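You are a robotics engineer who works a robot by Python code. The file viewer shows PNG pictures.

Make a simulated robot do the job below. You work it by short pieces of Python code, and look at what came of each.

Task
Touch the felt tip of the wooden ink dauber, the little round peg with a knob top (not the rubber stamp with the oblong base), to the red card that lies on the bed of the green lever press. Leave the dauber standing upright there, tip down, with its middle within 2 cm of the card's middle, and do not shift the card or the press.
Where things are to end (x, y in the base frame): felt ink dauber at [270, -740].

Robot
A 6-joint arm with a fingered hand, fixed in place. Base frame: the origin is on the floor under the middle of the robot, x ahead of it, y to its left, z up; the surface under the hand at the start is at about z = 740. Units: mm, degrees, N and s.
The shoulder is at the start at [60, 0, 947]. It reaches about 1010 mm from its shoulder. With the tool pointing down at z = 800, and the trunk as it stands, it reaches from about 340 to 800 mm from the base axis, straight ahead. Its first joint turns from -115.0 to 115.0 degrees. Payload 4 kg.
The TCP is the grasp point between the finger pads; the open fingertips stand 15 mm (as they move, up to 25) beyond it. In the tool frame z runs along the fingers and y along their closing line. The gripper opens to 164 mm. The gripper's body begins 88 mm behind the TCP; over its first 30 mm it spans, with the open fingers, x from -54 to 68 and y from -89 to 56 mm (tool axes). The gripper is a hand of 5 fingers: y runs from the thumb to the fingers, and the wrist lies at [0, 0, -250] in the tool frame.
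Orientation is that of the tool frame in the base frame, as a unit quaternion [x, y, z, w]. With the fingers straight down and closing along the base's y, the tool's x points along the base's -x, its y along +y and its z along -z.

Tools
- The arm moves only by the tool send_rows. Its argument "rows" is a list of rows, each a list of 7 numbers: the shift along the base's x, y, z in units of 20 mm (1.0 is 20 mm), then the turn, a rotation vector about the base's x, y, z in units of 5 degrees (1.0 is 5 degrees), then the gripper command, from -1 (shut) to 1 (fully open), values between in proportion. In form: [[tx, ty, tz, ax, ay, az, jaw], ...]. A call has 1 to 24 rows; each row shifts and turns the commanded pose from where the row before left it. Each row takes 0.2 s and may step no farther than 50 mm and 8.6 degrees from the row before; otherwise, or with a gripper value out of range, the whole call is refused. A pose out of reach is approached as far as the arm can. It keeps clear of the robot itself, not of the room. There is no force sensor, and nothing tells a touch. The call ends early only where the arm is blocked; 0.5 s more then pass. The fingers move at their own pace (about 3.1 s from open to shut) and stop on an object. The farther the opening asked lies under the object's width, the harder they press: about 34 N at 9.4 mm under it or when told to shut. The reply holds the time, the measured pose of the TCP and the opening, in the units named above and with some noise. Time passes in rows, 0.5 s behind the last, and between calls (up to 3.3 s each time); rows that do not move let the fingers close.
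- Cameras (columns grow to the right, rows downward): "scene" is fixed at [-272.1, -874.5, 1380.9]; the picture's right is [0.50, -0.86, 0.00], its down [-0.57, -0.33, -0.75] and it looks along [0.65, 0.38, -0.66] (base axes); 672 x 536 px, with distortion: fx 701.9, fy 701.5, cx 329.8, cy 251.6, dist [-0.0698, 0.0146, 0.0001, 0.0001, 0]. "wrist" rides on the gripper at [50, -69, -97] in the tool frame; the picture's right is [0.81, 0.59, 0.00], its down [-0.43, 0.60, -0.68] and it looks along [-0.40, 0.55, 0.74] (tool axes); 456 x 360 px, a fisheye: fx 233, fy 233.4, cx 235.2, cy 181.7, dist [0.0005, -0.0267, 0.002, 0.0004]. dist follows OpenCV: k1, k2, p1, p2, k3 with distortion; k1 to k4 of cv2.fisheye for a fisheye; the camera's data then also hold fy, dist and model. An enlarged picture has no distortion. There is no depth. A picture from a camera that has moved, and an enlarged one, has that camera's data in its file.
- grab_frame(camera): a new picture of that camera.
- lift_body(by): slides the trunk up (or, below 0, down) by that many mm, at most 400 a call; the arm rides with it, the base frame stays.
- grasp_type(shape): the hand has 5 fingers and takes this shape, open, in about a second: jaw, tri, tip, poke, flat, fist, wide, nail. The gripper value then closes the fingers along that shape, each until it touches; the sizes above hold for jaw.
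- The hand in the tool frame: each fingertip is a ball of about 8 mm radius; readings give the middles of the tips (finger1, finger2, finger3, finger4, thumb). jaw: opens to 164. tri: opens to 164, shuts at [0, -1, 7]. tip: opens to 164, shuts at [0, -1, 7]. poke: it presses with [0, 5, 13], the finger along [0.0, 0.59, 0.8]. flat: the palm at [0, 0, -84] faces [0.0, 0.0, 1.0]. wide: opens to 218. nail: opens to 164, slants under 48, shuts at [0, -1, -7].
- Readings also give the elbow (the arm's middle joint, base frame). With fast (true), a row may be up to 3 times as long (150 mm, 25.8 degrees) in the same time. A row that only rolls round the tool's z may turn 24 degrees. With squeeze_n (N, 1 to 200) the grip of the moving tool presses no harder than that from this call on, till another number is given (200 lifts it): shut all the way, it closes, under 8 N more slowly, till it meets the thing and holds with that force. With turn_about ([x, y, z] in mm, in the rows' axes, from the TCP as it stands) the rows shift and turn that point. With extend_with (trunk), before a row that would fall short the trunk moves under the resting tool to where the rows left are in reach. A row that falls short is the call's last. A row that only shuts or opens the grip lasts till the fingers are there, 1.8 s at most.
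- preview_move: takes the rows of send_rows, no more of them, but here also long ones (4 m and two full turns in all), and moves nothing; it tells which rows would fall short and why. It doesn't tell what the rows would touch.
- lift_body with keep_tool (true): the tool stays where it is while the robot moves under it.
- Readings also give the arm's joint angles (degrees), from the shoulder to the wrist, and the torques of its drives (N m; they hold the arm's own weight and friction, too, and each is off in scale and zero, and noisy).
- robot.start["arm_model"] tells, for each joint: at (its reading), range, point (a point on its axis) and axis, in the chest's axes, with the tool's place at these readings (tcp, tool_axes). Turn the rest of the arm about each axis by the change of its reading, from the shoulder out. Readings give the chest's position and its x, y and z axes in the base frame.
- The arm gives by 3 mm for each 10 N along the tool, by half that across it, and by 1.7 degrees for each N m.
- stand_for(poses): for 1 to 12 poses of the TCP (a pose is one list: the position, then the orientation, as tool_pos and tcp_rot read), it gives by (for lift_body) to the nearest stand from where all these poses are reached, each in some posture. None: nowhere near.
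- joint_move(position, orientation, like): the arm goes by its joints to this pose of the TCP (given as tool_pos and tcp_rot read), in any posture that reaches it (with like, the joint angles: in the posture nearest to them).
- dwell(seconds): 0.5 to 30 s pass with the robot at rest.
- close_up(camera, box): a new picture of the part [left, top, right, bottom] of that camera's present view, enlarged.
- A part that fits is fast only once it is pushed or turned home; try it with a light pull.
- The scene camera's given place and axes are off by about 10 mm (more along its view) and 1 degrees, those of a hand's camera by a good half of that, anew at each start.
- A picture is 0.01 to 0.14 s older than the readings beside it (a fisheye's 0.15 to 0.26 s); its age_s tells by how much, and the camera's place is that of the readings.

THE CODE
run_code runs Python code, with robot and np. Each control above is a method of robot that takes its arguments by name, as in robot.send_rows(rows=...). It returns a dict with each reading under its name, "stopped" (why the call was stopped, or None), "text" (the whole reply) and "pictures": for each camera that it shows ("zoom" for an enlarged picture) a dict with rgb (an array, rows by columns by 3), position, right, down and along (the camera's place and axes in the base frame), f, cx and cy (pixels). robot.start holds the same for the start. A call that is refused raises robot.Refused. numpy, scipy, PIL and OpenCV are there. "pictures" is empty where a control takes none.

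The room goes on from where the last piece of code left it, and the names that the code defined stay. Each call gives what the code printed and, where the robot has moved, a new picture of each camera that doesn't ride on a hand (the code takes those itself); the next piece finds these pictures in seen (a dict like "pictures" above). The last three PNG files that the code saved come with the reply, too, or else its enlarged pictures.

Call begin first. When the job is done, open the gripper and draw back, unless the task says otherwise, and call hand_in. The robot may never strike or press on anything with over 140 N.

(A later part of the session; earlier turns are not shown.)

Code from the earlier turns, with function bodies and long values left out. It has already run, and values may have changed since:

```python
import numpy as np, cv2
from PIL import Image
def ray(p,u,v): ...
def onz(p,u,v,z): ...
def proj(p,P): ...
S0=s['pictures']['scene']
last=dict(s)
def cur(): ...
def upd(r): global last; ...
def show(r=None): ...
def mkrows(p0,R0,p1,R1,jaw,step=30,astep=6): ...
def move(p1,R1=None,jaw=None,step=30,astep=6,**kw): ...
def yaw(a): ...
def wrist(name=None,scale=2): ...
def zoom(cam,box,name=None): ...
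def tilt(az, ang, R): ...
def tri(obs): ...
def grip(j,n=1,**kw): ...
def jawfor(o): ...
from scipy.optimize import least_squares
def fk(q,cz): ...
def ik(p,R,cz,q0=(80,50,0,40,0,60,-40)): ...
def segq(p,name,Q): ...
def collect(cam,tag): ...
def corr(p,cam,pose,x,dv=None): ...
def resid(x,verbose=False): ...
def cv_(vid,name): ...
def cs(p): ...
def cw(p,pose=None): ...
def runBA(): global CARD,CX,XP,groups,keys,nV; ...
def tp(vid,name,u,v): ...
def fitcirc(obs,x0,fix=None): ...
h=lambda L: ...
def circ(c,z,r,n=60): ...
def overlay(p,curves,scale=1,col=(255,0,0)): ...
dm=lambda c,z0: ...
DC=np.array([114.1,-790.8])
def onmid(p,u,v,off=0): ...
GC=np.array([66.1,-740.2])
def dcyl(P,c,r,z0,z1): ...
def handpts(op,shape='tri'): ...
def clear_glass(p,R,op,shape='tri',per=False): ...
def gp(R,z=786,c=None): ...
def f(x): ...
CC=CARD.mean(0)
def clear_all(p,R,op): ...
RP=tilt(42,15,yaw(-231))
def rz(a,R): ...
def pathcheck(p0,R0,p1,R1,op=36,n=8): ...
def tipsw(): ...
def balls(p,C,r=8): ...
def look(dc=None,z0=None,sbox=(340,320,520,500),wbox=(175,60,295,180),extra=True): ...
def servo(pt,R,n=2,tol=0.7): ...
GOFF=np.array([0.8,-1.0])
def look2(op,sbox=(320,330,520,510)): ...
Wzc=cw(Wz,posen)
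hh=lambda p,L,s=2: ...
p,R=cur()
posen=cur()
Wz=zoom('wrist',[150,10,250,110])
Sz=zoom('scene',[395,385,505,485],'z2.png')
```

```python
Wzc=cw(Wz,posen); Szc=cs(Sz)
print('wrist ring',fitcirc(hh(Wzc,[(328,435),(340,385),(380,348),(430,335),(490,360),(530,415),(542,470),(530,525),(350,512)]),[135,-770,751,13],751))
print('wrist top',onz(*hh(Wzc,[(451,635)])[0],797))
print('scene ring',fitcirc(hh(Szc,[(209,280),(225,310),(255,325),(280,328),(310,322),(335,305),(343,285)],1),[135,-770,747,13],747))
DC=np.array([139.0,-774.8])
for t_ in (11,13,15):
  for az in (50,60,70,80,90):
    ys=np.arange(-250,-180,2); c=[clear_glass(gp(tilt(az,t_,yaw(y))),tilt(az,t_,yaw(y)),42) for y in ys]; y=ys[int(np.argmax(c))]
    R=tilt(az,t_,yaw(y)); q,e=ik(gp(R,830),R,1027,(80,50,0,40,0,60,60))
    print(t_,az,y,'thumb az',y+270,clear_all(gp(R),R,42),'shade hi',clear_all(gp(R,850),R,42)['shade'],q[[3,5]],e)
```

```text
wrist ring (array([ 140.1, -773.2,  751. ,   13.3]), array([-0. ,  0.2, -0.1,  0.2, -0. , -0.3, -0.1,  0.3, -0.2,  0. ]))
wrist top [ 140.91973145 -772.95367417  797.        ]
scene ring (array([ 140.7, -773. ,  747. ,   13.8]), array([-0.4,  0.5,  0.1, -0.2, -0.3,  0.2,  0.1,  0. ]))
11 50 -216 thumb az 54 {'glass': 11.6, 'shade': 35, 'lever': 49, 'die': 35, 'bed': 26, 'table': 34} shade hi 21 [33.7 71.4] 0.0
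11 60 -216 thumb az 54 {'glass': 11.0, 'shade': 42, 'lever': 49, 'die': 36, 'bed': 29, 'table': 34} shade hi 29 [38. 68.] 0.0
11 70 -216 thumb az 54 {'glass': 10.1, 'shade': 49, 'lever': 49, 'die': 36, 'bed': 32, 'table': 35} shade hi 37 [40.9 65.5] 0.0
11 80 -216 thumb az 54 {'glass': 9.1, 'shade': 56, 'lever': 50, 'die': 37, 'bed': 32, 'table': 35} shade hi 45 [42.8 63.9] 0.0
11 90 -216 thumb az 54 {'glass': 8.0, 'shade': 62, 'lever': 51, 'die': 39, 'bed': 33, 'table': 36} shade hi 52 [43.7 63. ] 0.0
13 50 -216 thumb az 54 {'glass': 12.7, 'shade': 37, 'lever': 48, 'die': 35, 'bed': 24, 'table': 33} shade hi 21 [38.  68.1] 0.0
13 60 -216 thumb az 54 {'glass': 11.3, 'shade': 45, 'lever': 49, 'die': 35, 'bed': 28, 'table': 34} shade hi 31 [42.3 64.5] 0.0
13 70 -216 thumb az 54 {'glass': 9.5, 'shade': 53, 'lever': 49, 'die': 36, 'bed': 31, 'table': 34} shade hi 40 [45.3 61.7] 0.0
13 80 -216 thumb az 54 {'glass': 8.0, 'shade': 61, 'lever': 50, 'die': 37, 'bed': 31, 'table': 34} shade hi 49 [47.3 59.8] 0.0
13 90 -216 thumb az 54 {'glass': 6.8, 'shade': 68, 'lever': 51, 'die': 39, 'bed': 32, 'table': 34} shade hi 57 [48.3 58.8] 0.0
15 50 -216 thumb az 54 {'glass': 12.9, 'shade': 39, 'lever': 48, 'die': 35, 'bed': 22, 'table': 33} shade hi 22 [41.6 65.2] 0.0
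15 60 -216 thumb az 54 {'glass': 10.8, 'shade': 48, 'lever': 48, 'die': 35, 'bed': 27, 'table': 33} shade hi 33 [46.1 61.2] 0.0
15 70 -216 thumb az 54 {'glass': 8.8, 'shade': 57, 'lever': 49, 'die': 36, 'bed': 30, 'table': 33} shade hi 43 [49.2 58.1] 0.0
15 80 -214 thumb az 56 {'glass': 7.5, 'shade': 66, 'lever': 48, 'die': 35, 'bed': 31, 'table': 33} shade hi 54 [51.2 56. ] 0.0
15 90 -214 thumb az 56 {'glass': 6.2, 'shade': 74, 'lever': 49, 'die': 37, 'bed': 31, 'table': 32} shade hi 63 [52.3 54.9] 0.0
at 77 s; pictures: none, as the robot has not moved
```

```python
DC=np.array([140.0,-773.6]); RP=tilt(58,13,yaw(-216))
p0,R0=cur(); print(pathcheck(p0,R0,gp(RP,850),RP,42))
for az2 in (120,128,135):
    R2=rz(az2-58,RP); print(az2,[clear_all(gp(R2,z,CC[:2]),R2,40) for z in (809,830)])
move(gp(RP,850),RP,step=10,astep=3)
move(gp(RP,822),RP,step=7); upd(robot.dwell(seconds=0.6)); show()
print('target',gp(RP,822).round(1),np.degrees((cur()[1]*RP.inv()).as_rotvec()).round(2))
LK=look(wbox=(160,50,300,190)); wrist('w.png'); print(tipsw().round(1))
```

```text
{'glass': 34.7, 'shade': 21, 'lever': 52, 'die': 43, 'bed': 82, 'table': 97}
120 [{'glass': 45.7, 'shade': 32, 'lever': 19, 'die': 7, 'bed': 34, 'table': 57}, {'glass': 49.5, 'shade': 27, 'lever': 21, 'die': 14, 'bed': 55, 'table': 78}]
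128 [{'glass': 52.0, 'shade': 30, 'lever': 24, 'die': 13, 'bed': 34, 'table': 57}, {'glass': 55.7, 'shade': 25, 'lever': 27, 'die': 18, 'bed': 55, 'table': 78}]
135 [{'glass': 60.8, 'shade': 28, 'lever': 30, 'die': 18, 'bed': 34, 'table': 57}, {'glass': 64.4, 'shade': 22, 'lever': 32, 'die': 22, 'bed': 55, 'table': 78}]
t 80.1
stopped None
tool_pos [138.9, -774.9, 828.5]
tcp_rot [0.946, -0.305, -0.029, 0.11]
opening 42.6
shape tri
fingertips [[112.9, -37.7, -10.9], [16.6, 22.7, 7.0], [-17.1, 23.5, 5.9], [-111.1, -36.5, -9.3], [0.0, -28.7, 7.0]]
joint angles [81.4, 63.7, 0.0, 42.3, -9.4, 64.2, 47.8]
joint torques [-0.01, -31.48, -0.14, -11.38, -0.25, -0.17, -0.15]
elbow [111.3, -328.8, 1150.4]
target [ 140.8 -772.3  828.8] [0.06 0.2  0.24]
[[ 253.4 -808.9  832. ]
 [ 138.6 -803.8  827. ]
 [ 110.9 -784.6  827.8]
 [  70.6 -679.5  828. ]
 [ 154.4 -753.6  815.2]]
at 80 s; pictures: scene, z1.png, z2.png, w.png
```

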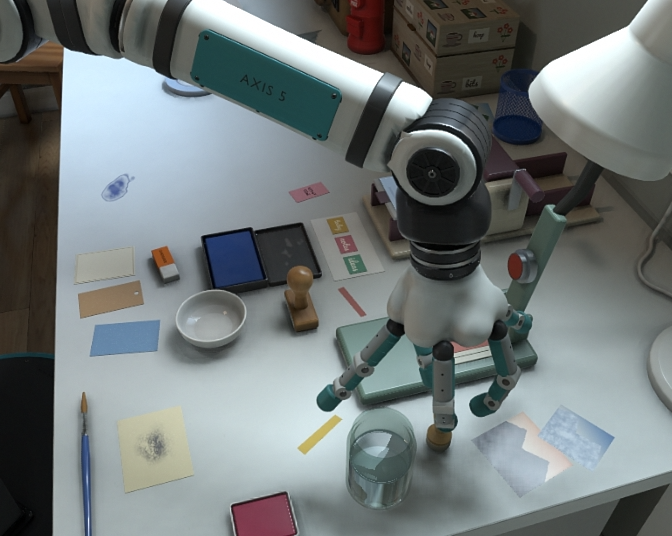

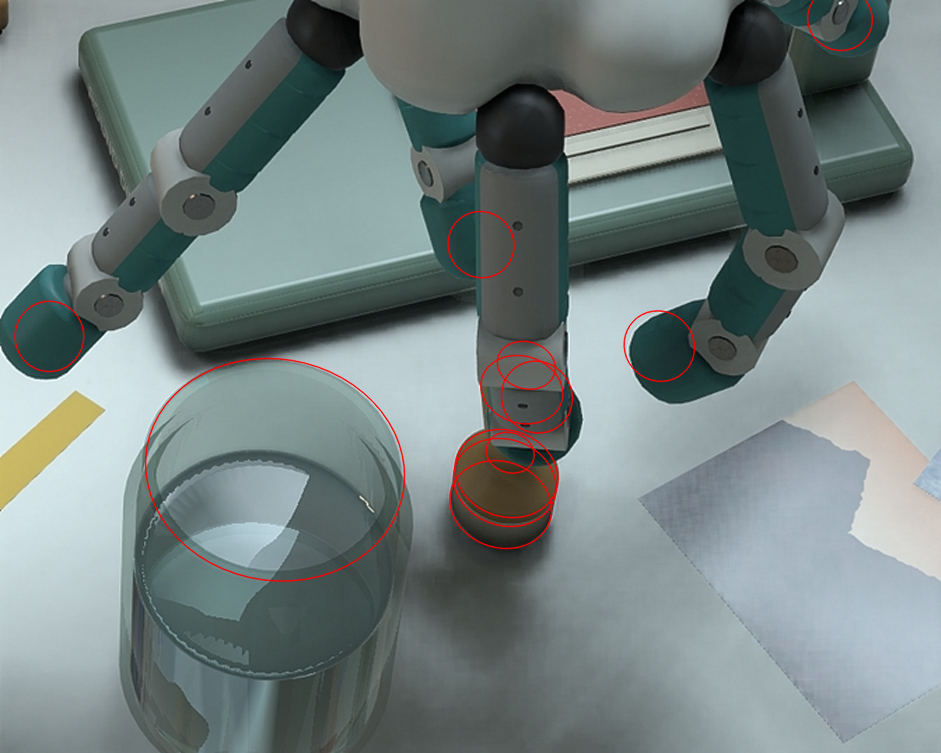

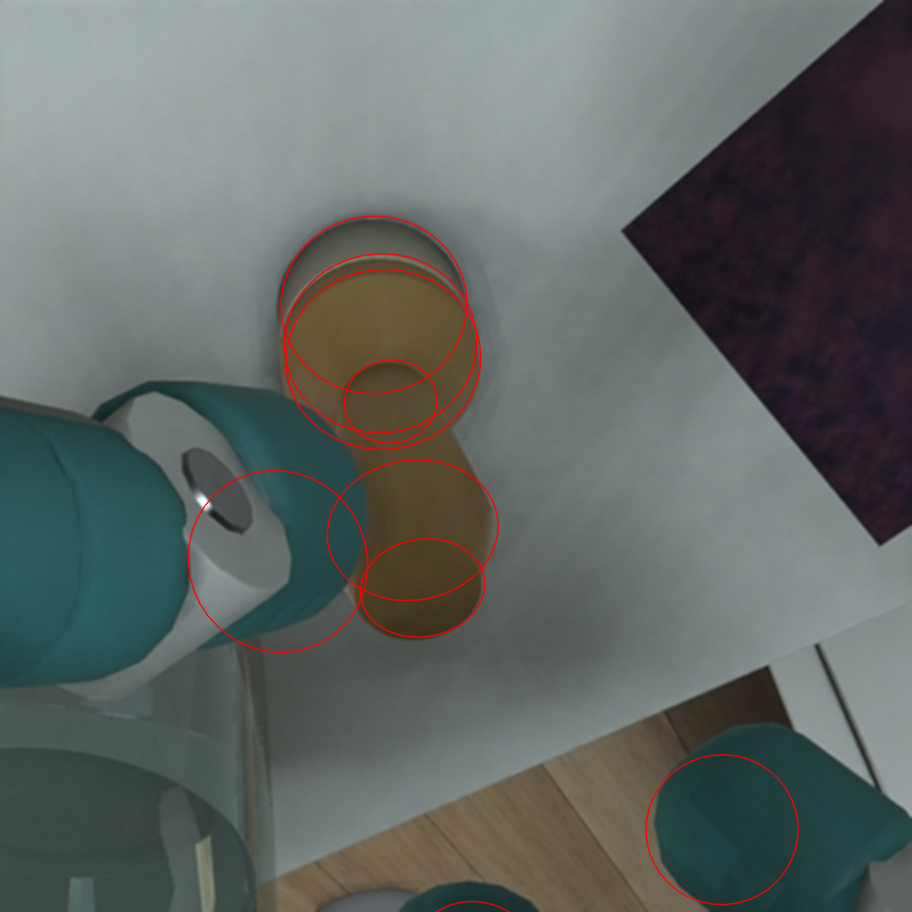

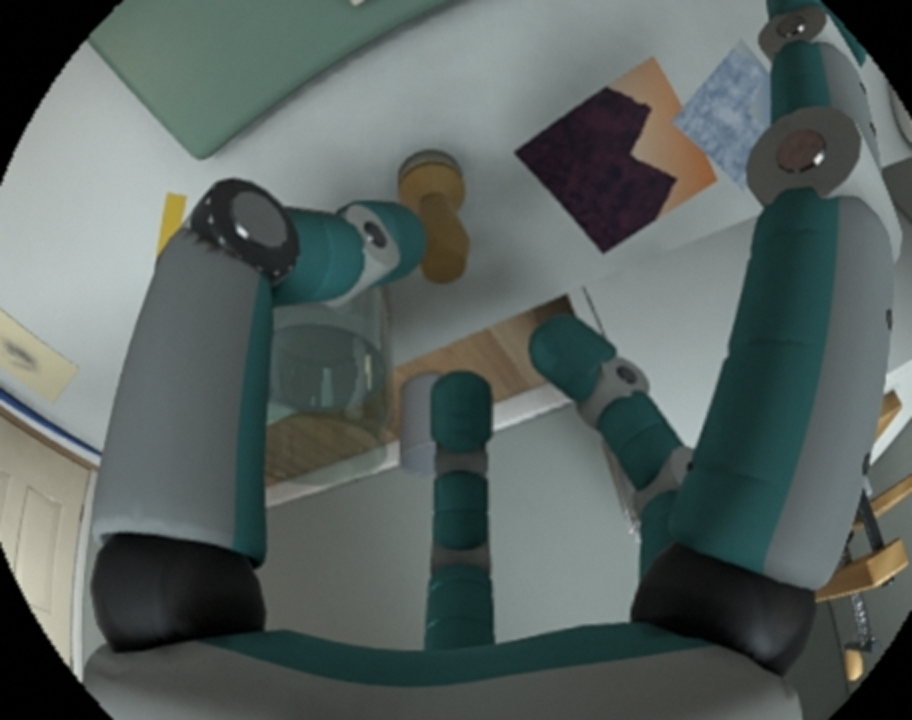

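```python
move(gp(RP,815),RP,step=5); print(last['tool_pos'],gp(RP,815).round(1))
move(gp(RP,800),RP,step=5); print(last['tool_pos'],gp(RP,800).round(1))
e=cur()[0]-gp(RP,800)
if np.linalg.norm(e[:2])<3:
    move(gp(RP,786),RP,step=4)
upd(robot.dwell(seconds=0.6)); show()
print('target',gp(RP,786).round(1),np.degrees((cur()[1]*RP.inv()).as_rotvec()).round(2))
LK=look(wbox=(165,85,305,225)); wrist('w.png'); print(tipsw().round(1))
```

```text
[142.5, -772.2, 822.0] [ 140.8 -772.3  821.8]
[139.6, -769.8, 807.9] [ 140.8 -772.3  806.8]
t 83.9
stopped None
tool_pos [141.4, -772.9, 791.3]
tcp_rot [0.944, -0.309, -0.028, 0.109]
opening 42.6
shape tri
fingertips [[112.9, -37.7, -10.9], [16.6, 22.7, 7.0], [-17.1, 23.5, 5.9], [-111.1, -36.5, -9.3], [0.0, -28.7, 7.0]]
joint angles [81.2, 66.0, 0.0, 43.4, -9.8, 61.1, 49.1]
joint torques [0.04, -31.79, 0.24, -11.02, -0.21, -0.1, -0.1]
elbow [111.7, -335.5, 1134.1]
target [ 140.8 -772.3  792.8] [ 0.09  0.02 -0.26]
[[ 255.6 -807.8  795.1]
 [ 140.8 -801.8  789.8]
 [ 113.3 -782.4  790.5]
 [  73.9 -676.9  790.6]
 [ 157.1 -751.7  778.1]]
at 84 s; pictures: scene, z1.png, z2.png, w.png
```

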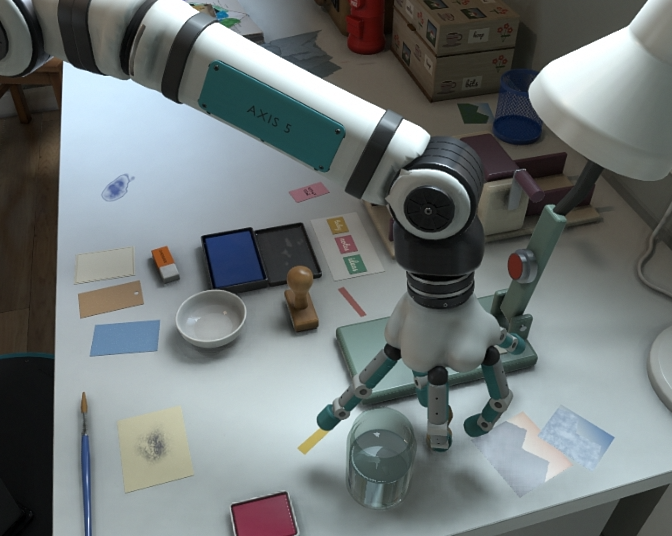

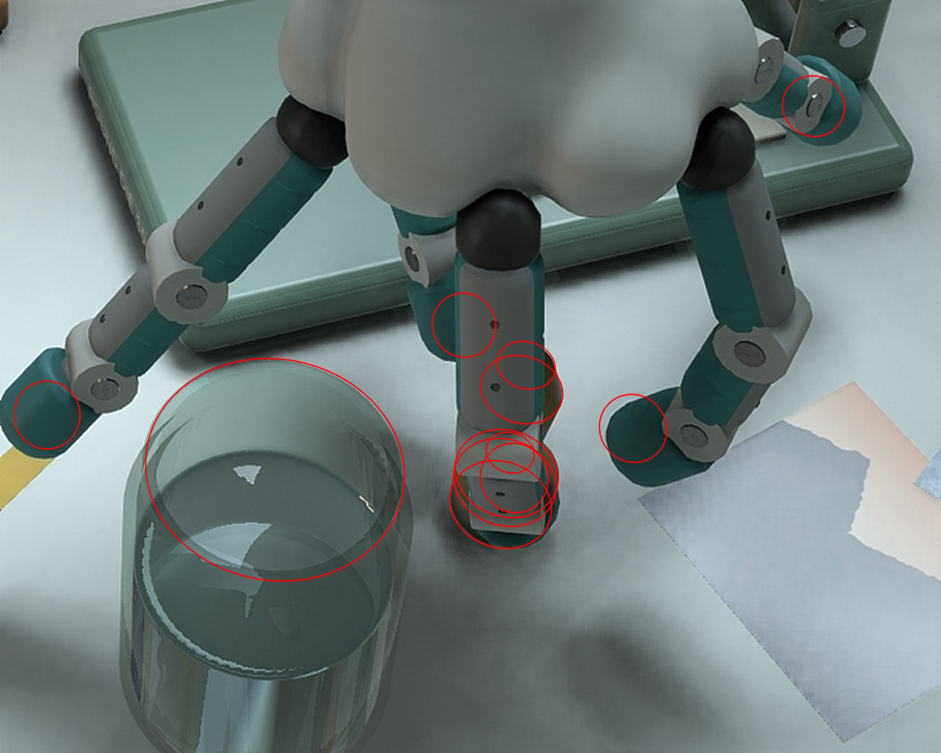

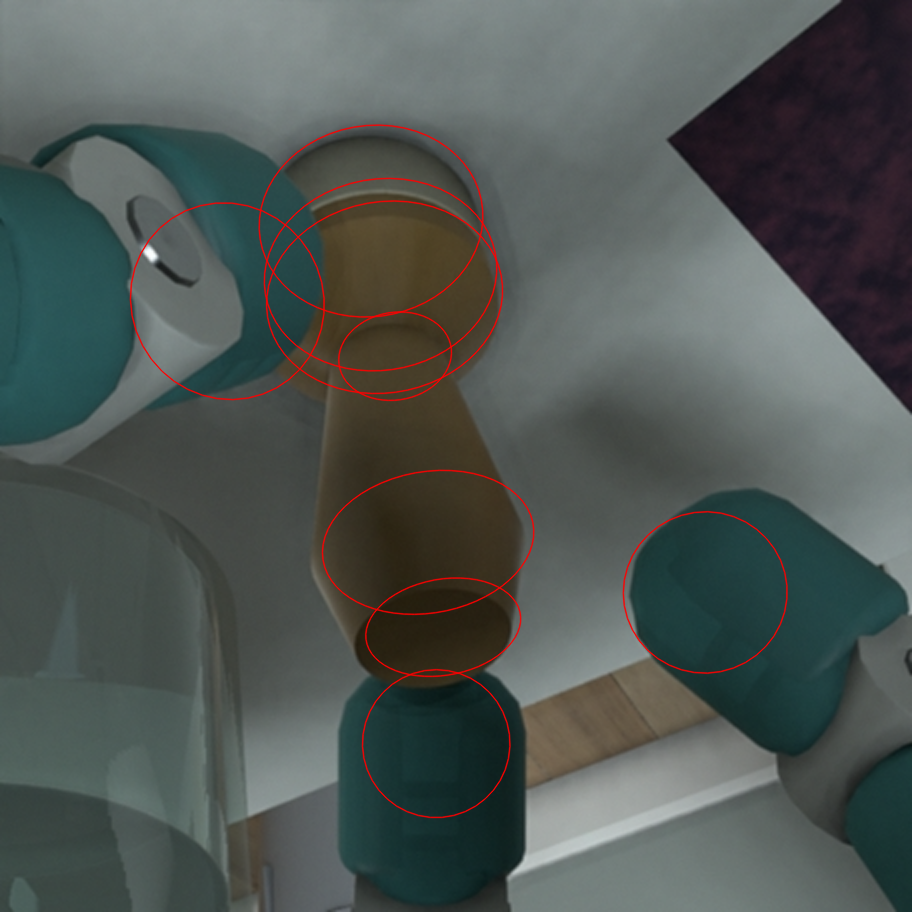

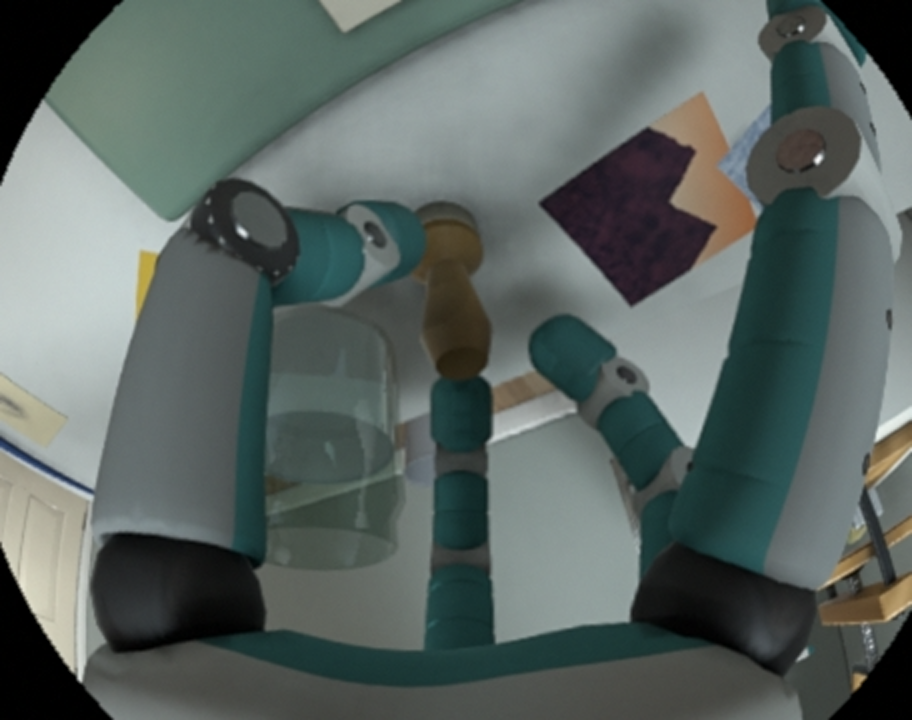

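```python
poseG0=cur()
grip(jawfor(28),1,squeeze_n=6); print(last['opening'],last['fingertips'])
grip(-1,2,squeeze_n=6); print(last['opening'],last['fingertips'])
upd(robot.dwell(seconds=1.0)); show(); poseG=cur()
LK=look(wbox=(165,85,305,225)); wrist('w.png'); print(tipsw().round(1))
```

```text
28.1 [[113.5, -35.9, -10.5], [14.3, 17.5, 5.8], [-12.9, 17.5, 7.3], [-110.5, -35.5, -8.2], [-0.9, -22.1, 6.2]]
15.4 [[107.4, -35.5, -4.5], [10.0, 11.9, 6.3], [-6.9, 12.2, 6.9], [-103.6, -33.8, -2.2], [-0.6, -16.5, 6.4]]
t 87.5
stopped None
tool_pos [141.4, -772.9, 791.3]
tcp_rot [0.944, -0.309, -0.028, 0.109]
opening 15.3
shape tri
fingertips [[96.7, -31.1, 1.0], [10.0, 11.9, 6.3], [-8.6, 12.4, 7.1], [-104.2, -33.9, -2.8], [-0.6, -16.5, 6.4]]
joint angles [81.2, 66.0, 0.0, 43.4, -9.8, 61.1, 49.1]
joint torques [-0.42, -31.75, -0.12, -11.07, -0.22, -0.18, -0.16]
elbow [111.7, -335.5, 1134.1]
[[ 237.3 -805.7  784.8]
 [ 141.8 -789.3  788. ]
 [ 126.4 -778.9  787. ]
 [  77.2 -684.3  784.9]
 [ 149.7 -760.8  781.4]]
at 87 s; pictures: scene, z1.png, z2.png, w.png
```

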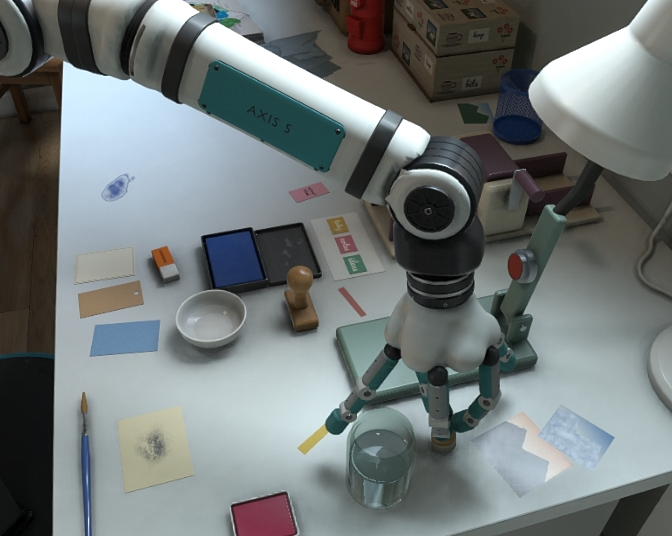

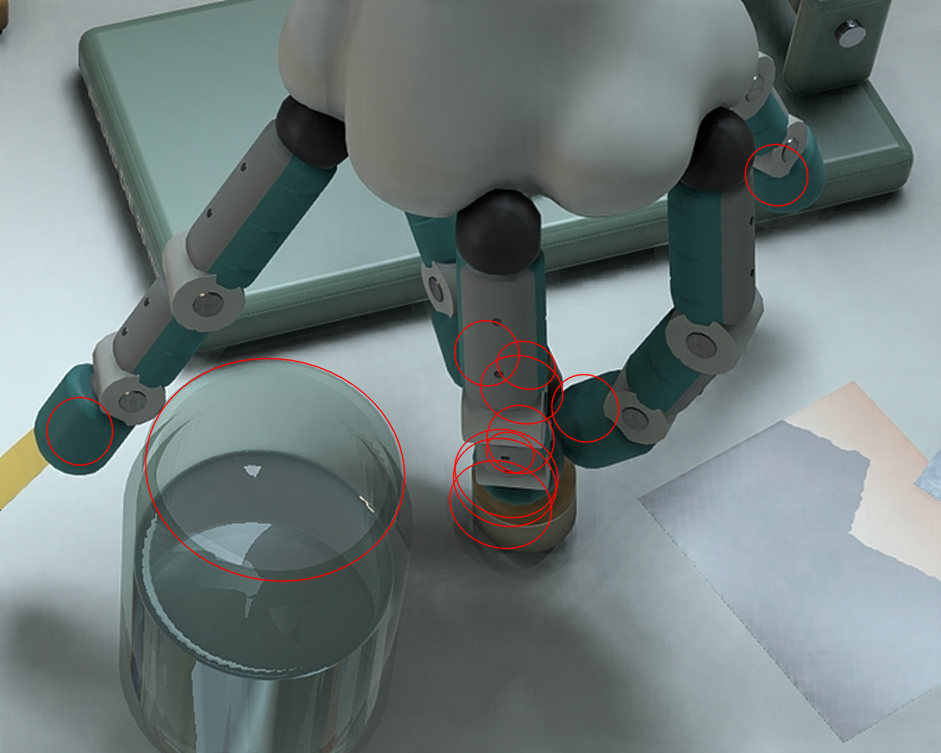

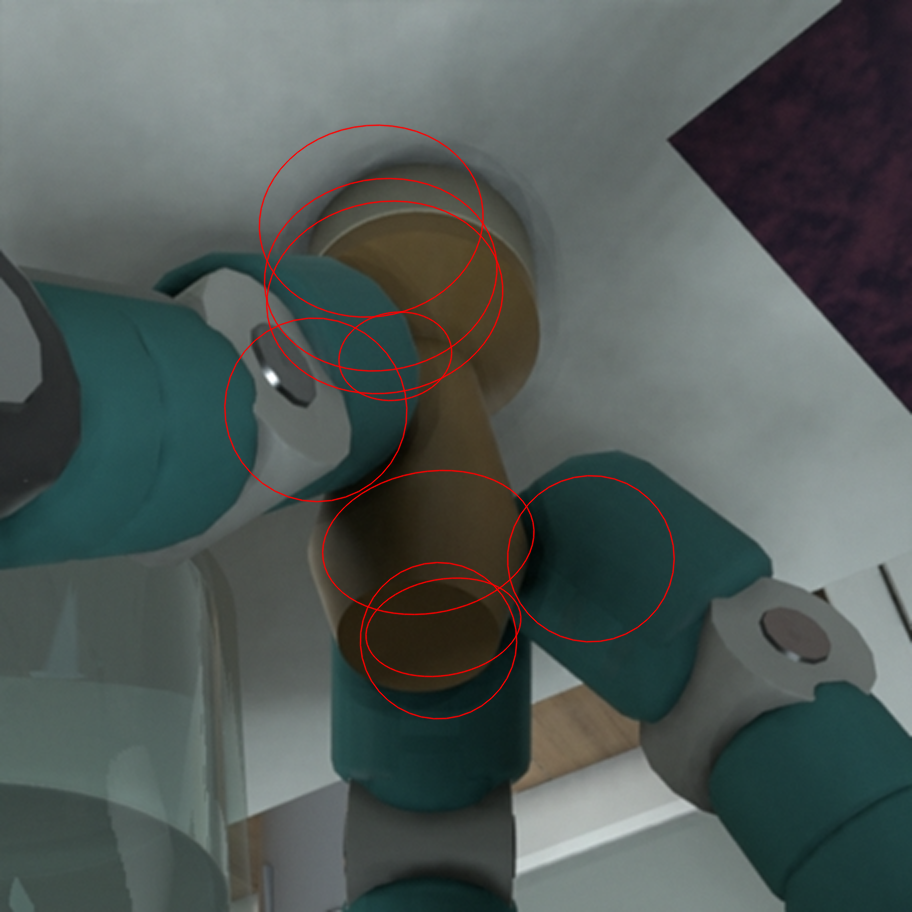

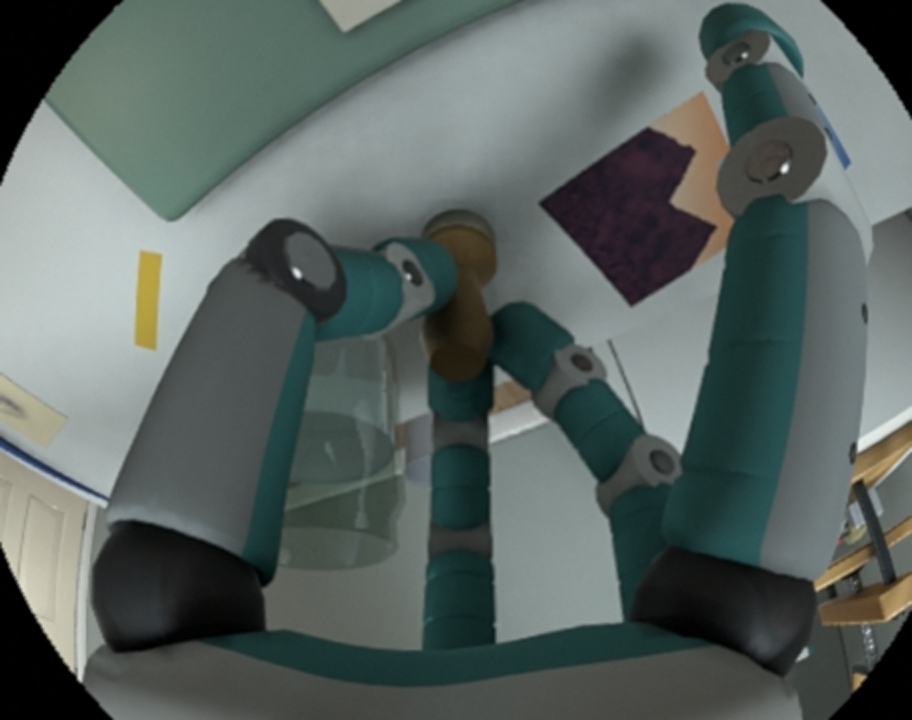

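```python
p,R=cur(); move(p+[0,0,48],R,step=8); upd(robot.dwell(seconds=0.6)); show()
poseL=cur()
WG=zoom('wrist',(185,85,285,205)); Image.fromarray(cv2.resize(WG['rgb'],None,fx=2,fy=2,interpolation=cv2.INTER_CUBIC)).save('z2.png')
SG=zoom('scene',(330,330,530,510),'z1.png'); wrist('w.png'); print(WG['rgb'].shape)
```

```text
t 89.7
stopped None
tool_pos [142.2, -772.9, 838.9]
tcp_rot [0.944, -0.309, -0.028, 0.109]
opening 15.6
shape tri
fingertips [[92.8, -29.9, 3.1], [10.0, 11.9, 6.3], [-8.4, 11.5, 6.8], [-92.7, -30.1, 3.3], [-0.6, -16.5, 6.4]]
joint angles [81.3, 63.1, 0.0, 41.8, -9.4, 65.5, 48.2]
joint torques [-0.22, -31.43, 0.11, -11.24, -0.21, -0.12, -0.1]
elbow [112.6, -327.0, 1151.6]
(456, 456, 3)
at 90 s; pictures: scene, z2.png, z1.png, w.png
```

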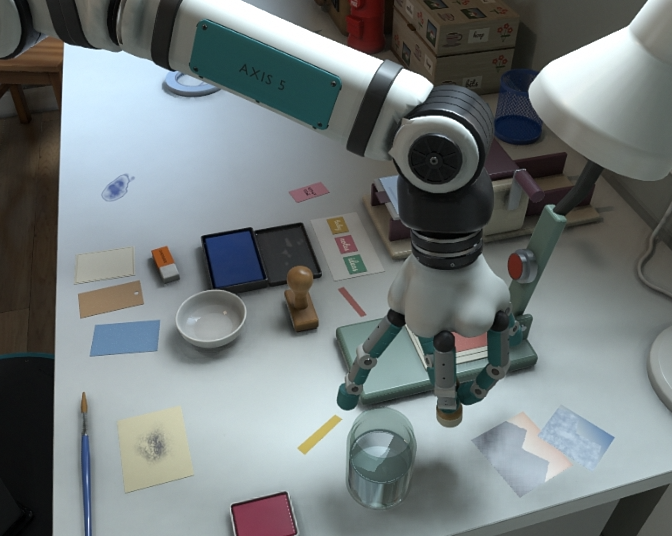

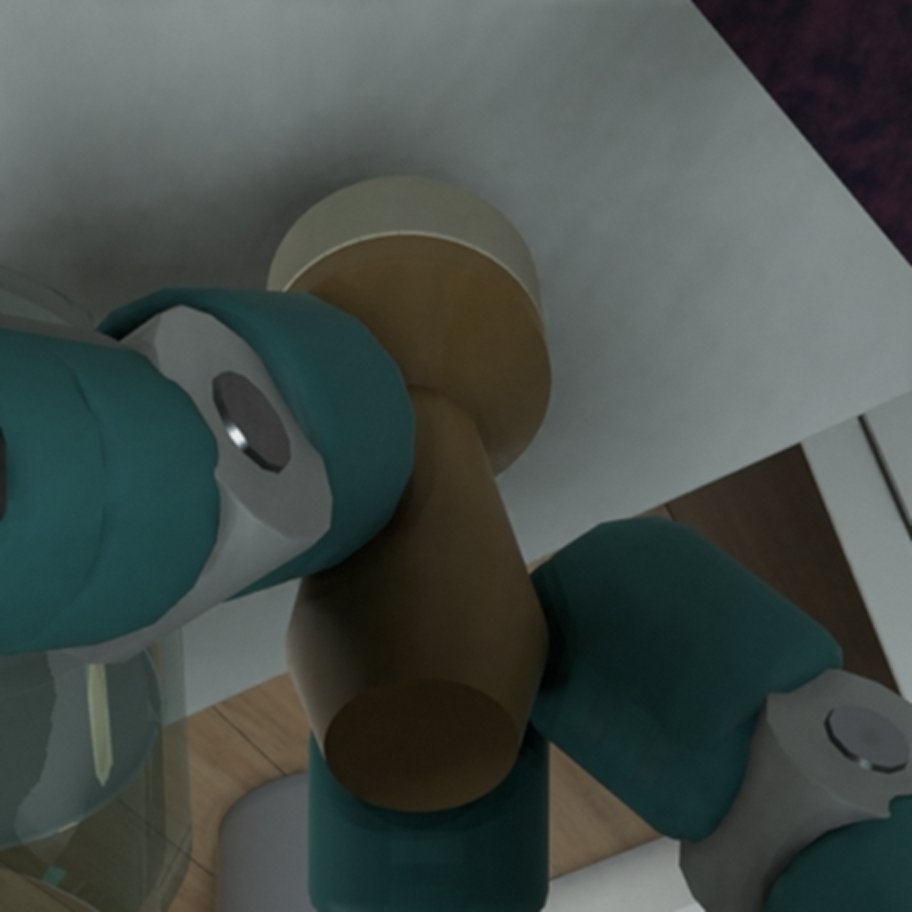

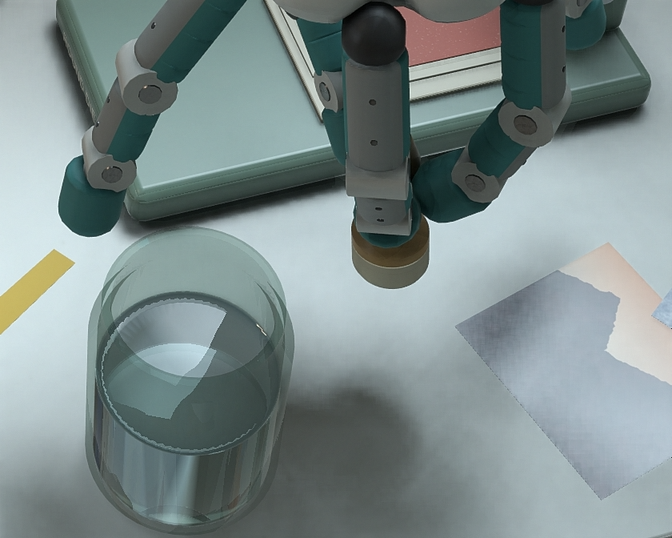

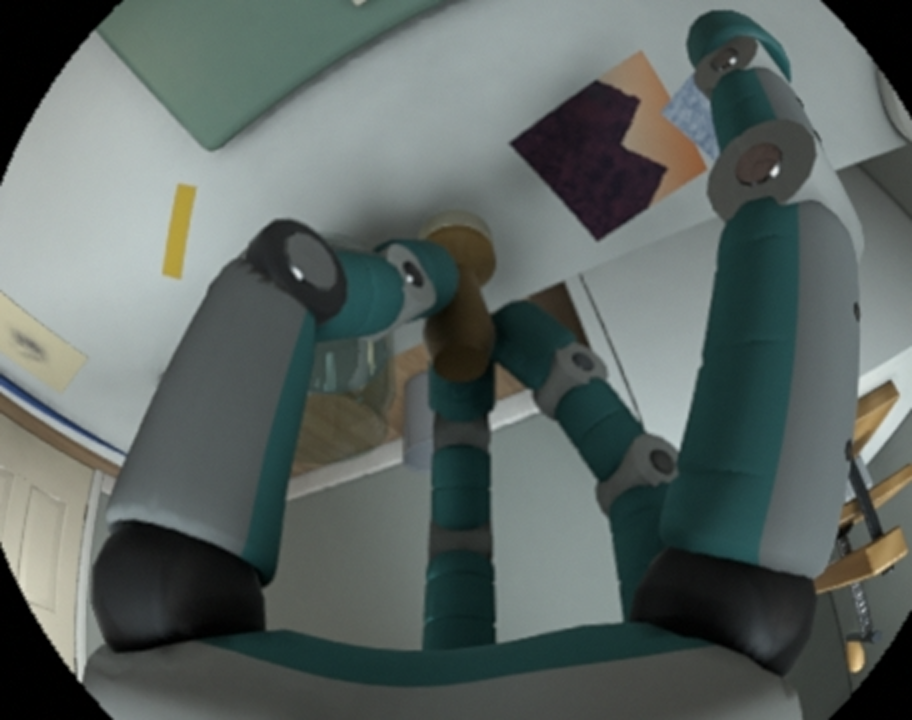

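```python
def ring(b,n,h,r,N=400):
    a=np.cross(n,[1,0,0]); a/=np.linalg.norm(a); c=np.cross(n,a); t=np.linspace(0,2*np.pi,N)
    return b+n*h+r*(np.outer(np.cos(t),a)+np.outer(np.sin(t),c))
def fitd(obs,b0):
    def f(x):
        n=np.array([x[3],x[4],1.]); n/=np.linalg.norm(n); out=[]
        for (p,u,v),h_,r_ in obs:
            o,d=ray(p,u,v); c=x[:3]+n*h_; P=o+d*((c-o)@n)/(d@n); out.append(np.linalg.norm(P-c)-r_)
        return out
    r=least_squares(f,np.r_[b0,0,0]); n=np.array([r.x[3],r.x[4],1.]); n/=np.linalg.norm(n)
    print('base',r.x[:3].round(1),'lean',np.degrees(np.arccos(n[2])).round(1),'az',np.degrees(np.arctan2(n[1],n[0])).round(),'rms',np.sqrt(np.mean(r.fun**2)).round(2))
    return r.x[:3],n
WGc=cw(WG,poseL); SGc=cs(SG)
ow=[(o,60,7) for o in hh(WGc,[(325,745),(345,705),(420,679),(490,693),(517,735),(495,785),(420,811),(350,790)])]
ow+=[(o,10,13.1) for o in hh(WGc,[(283,290),(330,252),(410,232),(480,250),(530,297),(545,330)])]
ow+=[(o,0.5,12.8) for o in hh(WGc,[(310,212),(350,186),(405,175),(450,182),(490,205)])]
ow+=[(o,14,13.1) for o in hh(WGc,[(551,385),(535,440),(500,473)])]
os_=[(o,0.5,12.8) for o in hh(SGc,[(365,280),(390,289),(415,281)],1)]+[(o,10,13.1) for o in hh(SGc,[(353,247),(370,262),(390,267),(412,261),(428,245)],1)]
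fitd(ow,[135,-780,785]); b,n=fitd(ow+os_,[135,-780,785])
PR=[(0.5,12.8),(10,13.1),(14,13.1),(23,6),(50,10),(60,7)]
Image.fromarray(overlay(WGc,[ring(b,n,h_,r_) for h_,r_ in PR],2)).save('z2.png')
Image.fromarray(overlay(SGc,[ring(b,n,h_,r_) for h_,r_ in PR]+[circ(GC,825.4,29.1),circ(GC,737,32)],1.5)).save('z1.png')
bT=poseL[1].inv().apply(b-poseL[0]); nT=poseL[1].inv().apply(n); print(bT.round(1),nT.round(3),np.degrees(np.arccos(-nT[2])))
```

```text
base [ 137.3 -780.3  790.3] lean 8.5 az 62.0 rms 0.25
base [ 136.9 -780.7  789.7] lean 8.5 az 64.0 rms 0.38
[-0.4 -1.9 50.1] [-0.013  0.08  -0.997] 4.634659421792855
at 90 s; pictures: z2.png, z1.png
```

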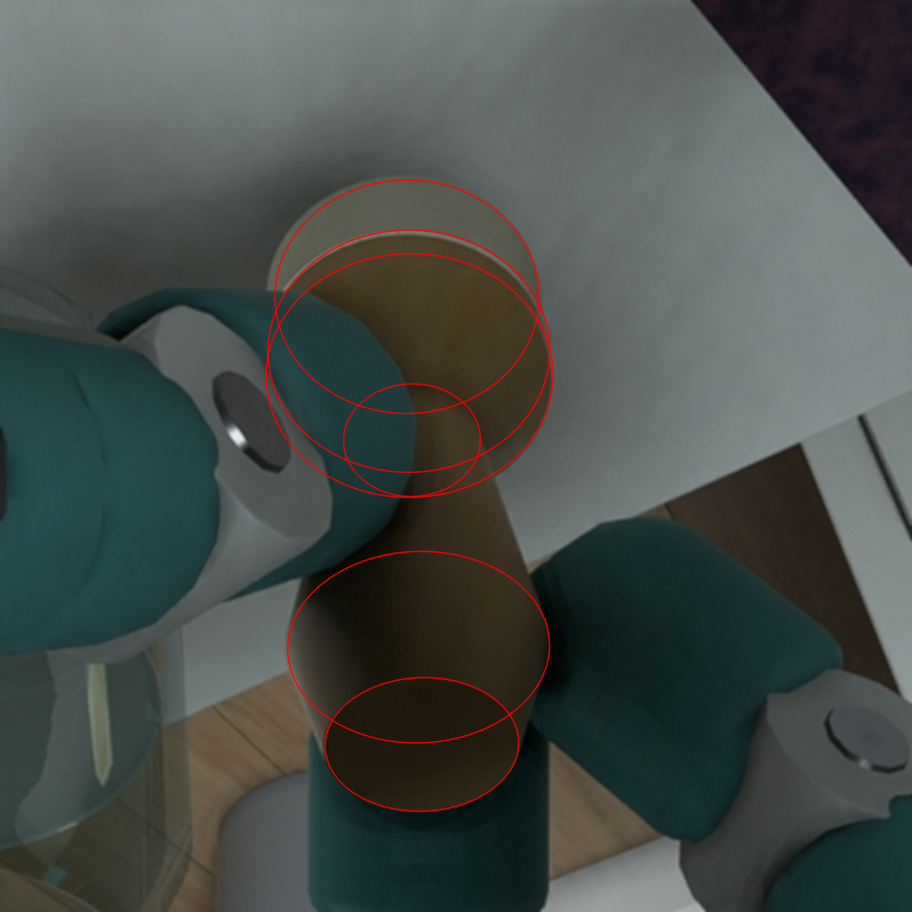

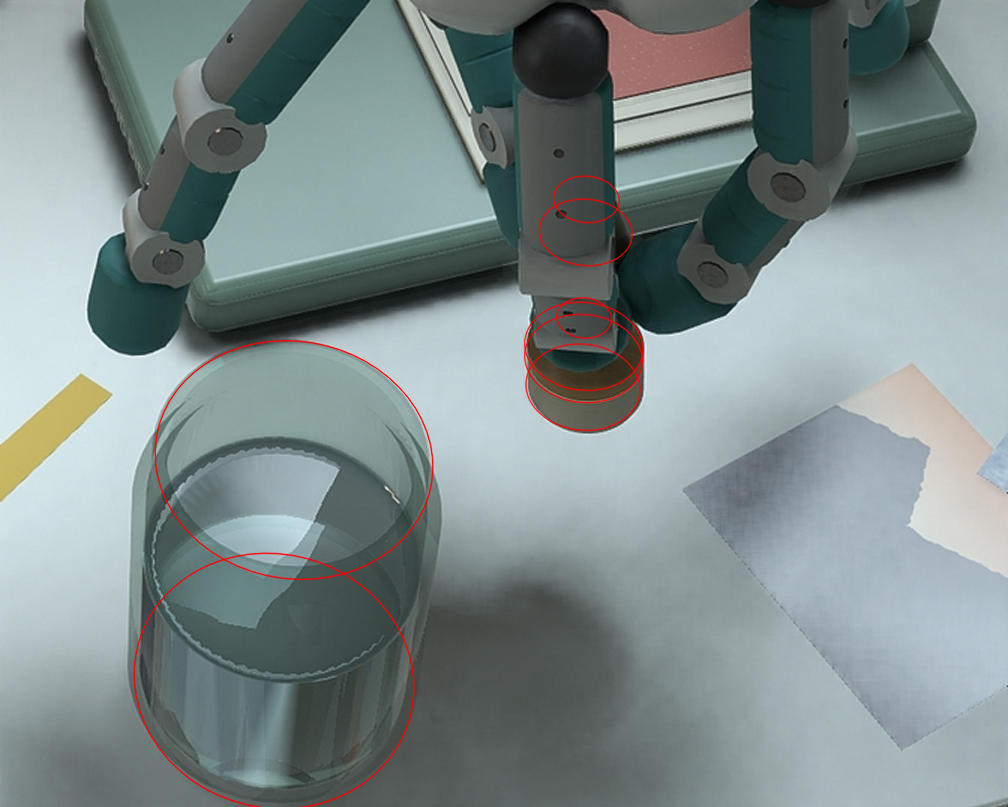

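```python
def handpts(op,shape='tri'):
    rt=op/2+8; k=(rt-18)/11.
    chain=np.array([(46,-88),(53+8*k,-38-k),(33+10*k,-9-k),(rt+2,8)]); rad=[10,11,10,10.5]
    spl=np.array([(46,-88),(80,-50),(102,-25),(118,-8)]) if op>20 else np.array([(46,-88),(76,-47),(90,-17),(99,4)])
    P=[];Rr=[];ID=[]
    for j,a in enumerate(np.radians([-18,54,126,198,270])):
        ch=spl if j in(0,3) else chain
        for i in range(3):
            for t in np.linspace(0,1,9):
                r,z=ch[i]*(1-t)+ch[i+1]*t; P.append([r*np.cos(a),r*np.sin(a),z]); Rr.append(rad[i]*(1-t)+rad[i+1]*t); ID.append(j)
    P+= [[0,0,-115],[0,0,-160],[0,0,-200],[0,0,-250],[50,-69,-97],[55,-76,-110]]; Rr+=[55,42,45,55,20,20]; ID+=[5]*6
    return np.array(P),np.array(Rr),np.array(ID)
HP={}
ZC=CC[2]
def placepose(R,gap,xy):
    n=R.apply(nT); lean=np.arccos(n[2])
    return np.r_[xy,ZC+gap+12.8*np.sin(lean)]-R.apply(bT),np.degrees(lean)
TXY=CC[:2]+np.array([-1.5,1.5])
for t_ in (8,9,10,11,12):
  for az in (105,115,125,135):
    R=tilt(az,t_,yaw(-135)); p,lean=placepose(R,0,TXY)
    c=clear_all(p,R,46); print(t_,az,'lean',round(lean,1),'die',c['die'],'lever',c['lever'],'shade',c['shade'],clear_all(p+[0,0,15],R,16)['shade'],ik(p,R,1027)[0][[3,5]])
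print('embosser',[onz(cs(S0),*q,z).round() for q,z in [((393,259),740),((364,200),740),((385,215),785),((490,190),830)]],'stamp top',onz(cs(S0),300,272,812).round())
```

```text
8 105 lean 4.0 die 15 lever 27 shade 21 16 [47.8 62.1]
8 115 lean 3.6 die 17 lever 29 shade 20 15 [47.6 62.3]
8 125 lean 3.4 die 18 lever 30 shade 18 13 [46.6 63.1]
8 135 lean 3.5 die 20 lever 32 shade 16 10 [45.  64.6]
9 105 lean 4.9 die 16 lever 28 shade 26 21 [50.3 59.9]
9 115 lean 4.5 die 18 lever 30 shade 25 20 [50.  60.2]
9 125 lean 4.4 die 20 lever 32 shade 23 18 [49.  61.1]
9 135 lean 4.5 die 21 lever 33 shade 20 15 [47.3 62.6]
10 105 lean 5.9 die 17 lever 29 shade 31 26 [52.6 57.8]
10 115 lean 5.5 die 19 lever 31 shade 30 25 [52.3 58.1]
10 125 lean 5.4 die 21 lever 33 shade 28 23 [51.3 59.1]
10 135 lean 5.5 die 23 lever 34 shade 25 19 [49.4 60.8]
11 105 lean 6.9 die 18 lever 30 shade 36 31 [54.8 55.8]
11 115 lean 6.5 die 20 lever 32 shade 35 30 [54.5 56.1]
11 125 lean 6.4 die 22 lever 34 shade 32 28 [53.4 57.2]
11 135 lean 6.5 die 24 lever 36 shade 29 24 [51.5 59. ]
12 105 lean 7.8 die 19 lever 31 shade 41 37 [56.9 53.8]
12 115 lean 7.5 die 21 lever 33 shade 40 35 [56.5 54.1]
12 125 lean 7.4 die 23 lever 36 shade 37 32 [55.4 55.3]
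12 135 lean 7.5 die 25 lever 37 shade 34 29 [53.4 57.3]
embosser [array([ 373., -608.,  740.]), array([ 470., -514.,  740.]), array([ 402., -580.,  785.]), array([ 466., -699.,  830.])] stamp top [ 225. -553.  812.]
at 90 s; pictures: none, as the robot has not moved
```

```python
RC=tilt(113,8,yaw(-135)); pC,lean=placepose(RC,0,TXY); print(pC.round(1),lean)
p0,R0=cur()
way=[(np.array([142,-765,868.]),R0),(np.array([170,-690,872.]),rz(25,R0)),(np.array([215,-675,868.]),RC),(np.array([240,-700,832.]),RC),(pC+[0,0,15],RC)]
a_,Ra=p0,R0; rows=[]; ok=True
for b_,Rb in way:
    c=pathcheck(a_,Ra,b_,Rb,16,10); print(c); ok&=min(c.values())>9
    rows+=mkrows(a_,Ra,b_,Rb,-1,60,20); a_,Ra=b_,Rb
pv=robot.preview_move(rows=rows)['text']; print(pv)
if ok and 'every row' in pv:
    for b_,Rb in way[:4]:
        r=move(b_,Rb,step=12,astep=4); print(last['tool_pos'],last['opening'])
        if r['stopped']: break
    upd(robot.dwell(seconds=0.5)); show(); wrist('w.png'); zoom('scene',(370,230,570,400),'z1.png')
```

```text
[ 266.6 -729.7  809.5] 3.629021089376152
{'glass': 8.8, 'shade': 26, 'lever': 64, 'die': 56, 'bed': 61, 'table': 79}
{'glass': 29.6, 'shade': 35, 'lever': 62, 'die': 49, 'bed': 88, 'table': 108}
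{'glass': 36.3, 'shade': 82, 'lever': 105, 'die': 94, 'bed': 87, 'table': 108}
{'glass': 37.8, 'shade': 49, 'lever': 72, 'die': 62, 'bed': 51, 'table': 72}
{'glass': 45.2, 'shade': 15, 'lever': 34, 'die': 23, 'bed': 44, 'table': 64}
every row is in reach
fingertips at the last pose, as now bent (base frame): [[311.0, -644.0, 814.0], [281.0, -733.0, 821.0], [269.0, -745.0, 821.0], [179.0, -776.0, 823.0], [255.0, -720.0, 818.0]]
at 90 s; pictures: scene
```

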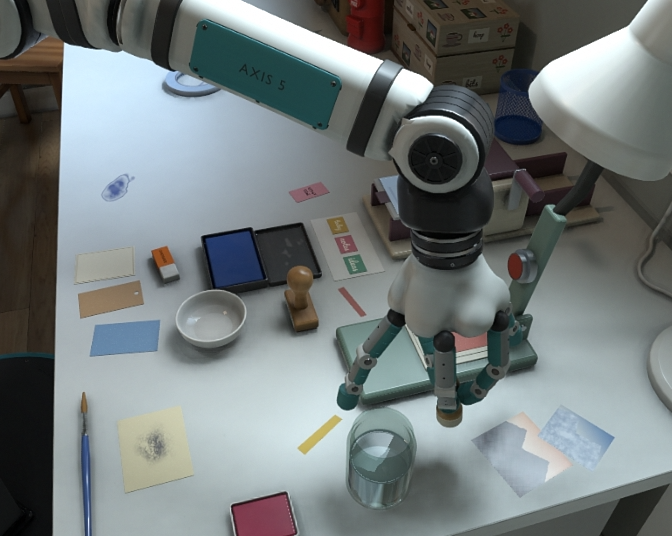

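```python
for b_,Rb in way[:4]:
    r=move(b_,Rb,step=12,astep=4); print(last['tool_pos'],last['opening'])
    if r['stopped']: break
upd(robot.dwell(seconds=0.5)); show(); wrist('w.png'); poseH=cur()
SH_=zoom('scene',(360,250,490,370),'z1.png')
WH=zoom('wrist',(185,85,285,205)); 
b=poseH[1].apply(bT)+poseH[0]; n=poseH[1].apply(nT)
Image.fromarray(overlay(cw(WH),[ring(b,n,h_,r_) for h_,r_ in PR],2)).save('z2.png')
Image.fromarray(overlay(cs(SH_),[ring(b,n,h_,r_) for h_,r_ in PR],1.4)).save('z1.png')
```

```text
[141.7, -765.1, 868.5] 15.5
[167.8, -691.4, 873.1] 15.3
[216.0, -673.5, 867.8] 14.3
[239.7, -701.1, 832.5] 14.3
t 98.0
stopped None
tool_pos [239.6, -701.0, 832.7]
tcp_rot [0.922, 0.38, 0.002, 0.071]
opening 14.3
shape tri
fingertips [[88.8, -28.2, 5.1], [8.6, 11.1, 7.0], [-8.4, 11.5, 6.8], [-90.6, -29.3, 4.9], [-0.4, -14.7, 5.8]]
joint angles [76.0, 52.1, 0.0, 62.3, 1.7, 57.5, -31.7]
joint torques [-0.07, -29.66, -0.21, -10.64, -0.04, -0.11, -0.21]
elbow [133.5, -293.1, 1214.8]
at 98 s; pictures: scene, w.png, z2.png, z1.png
```

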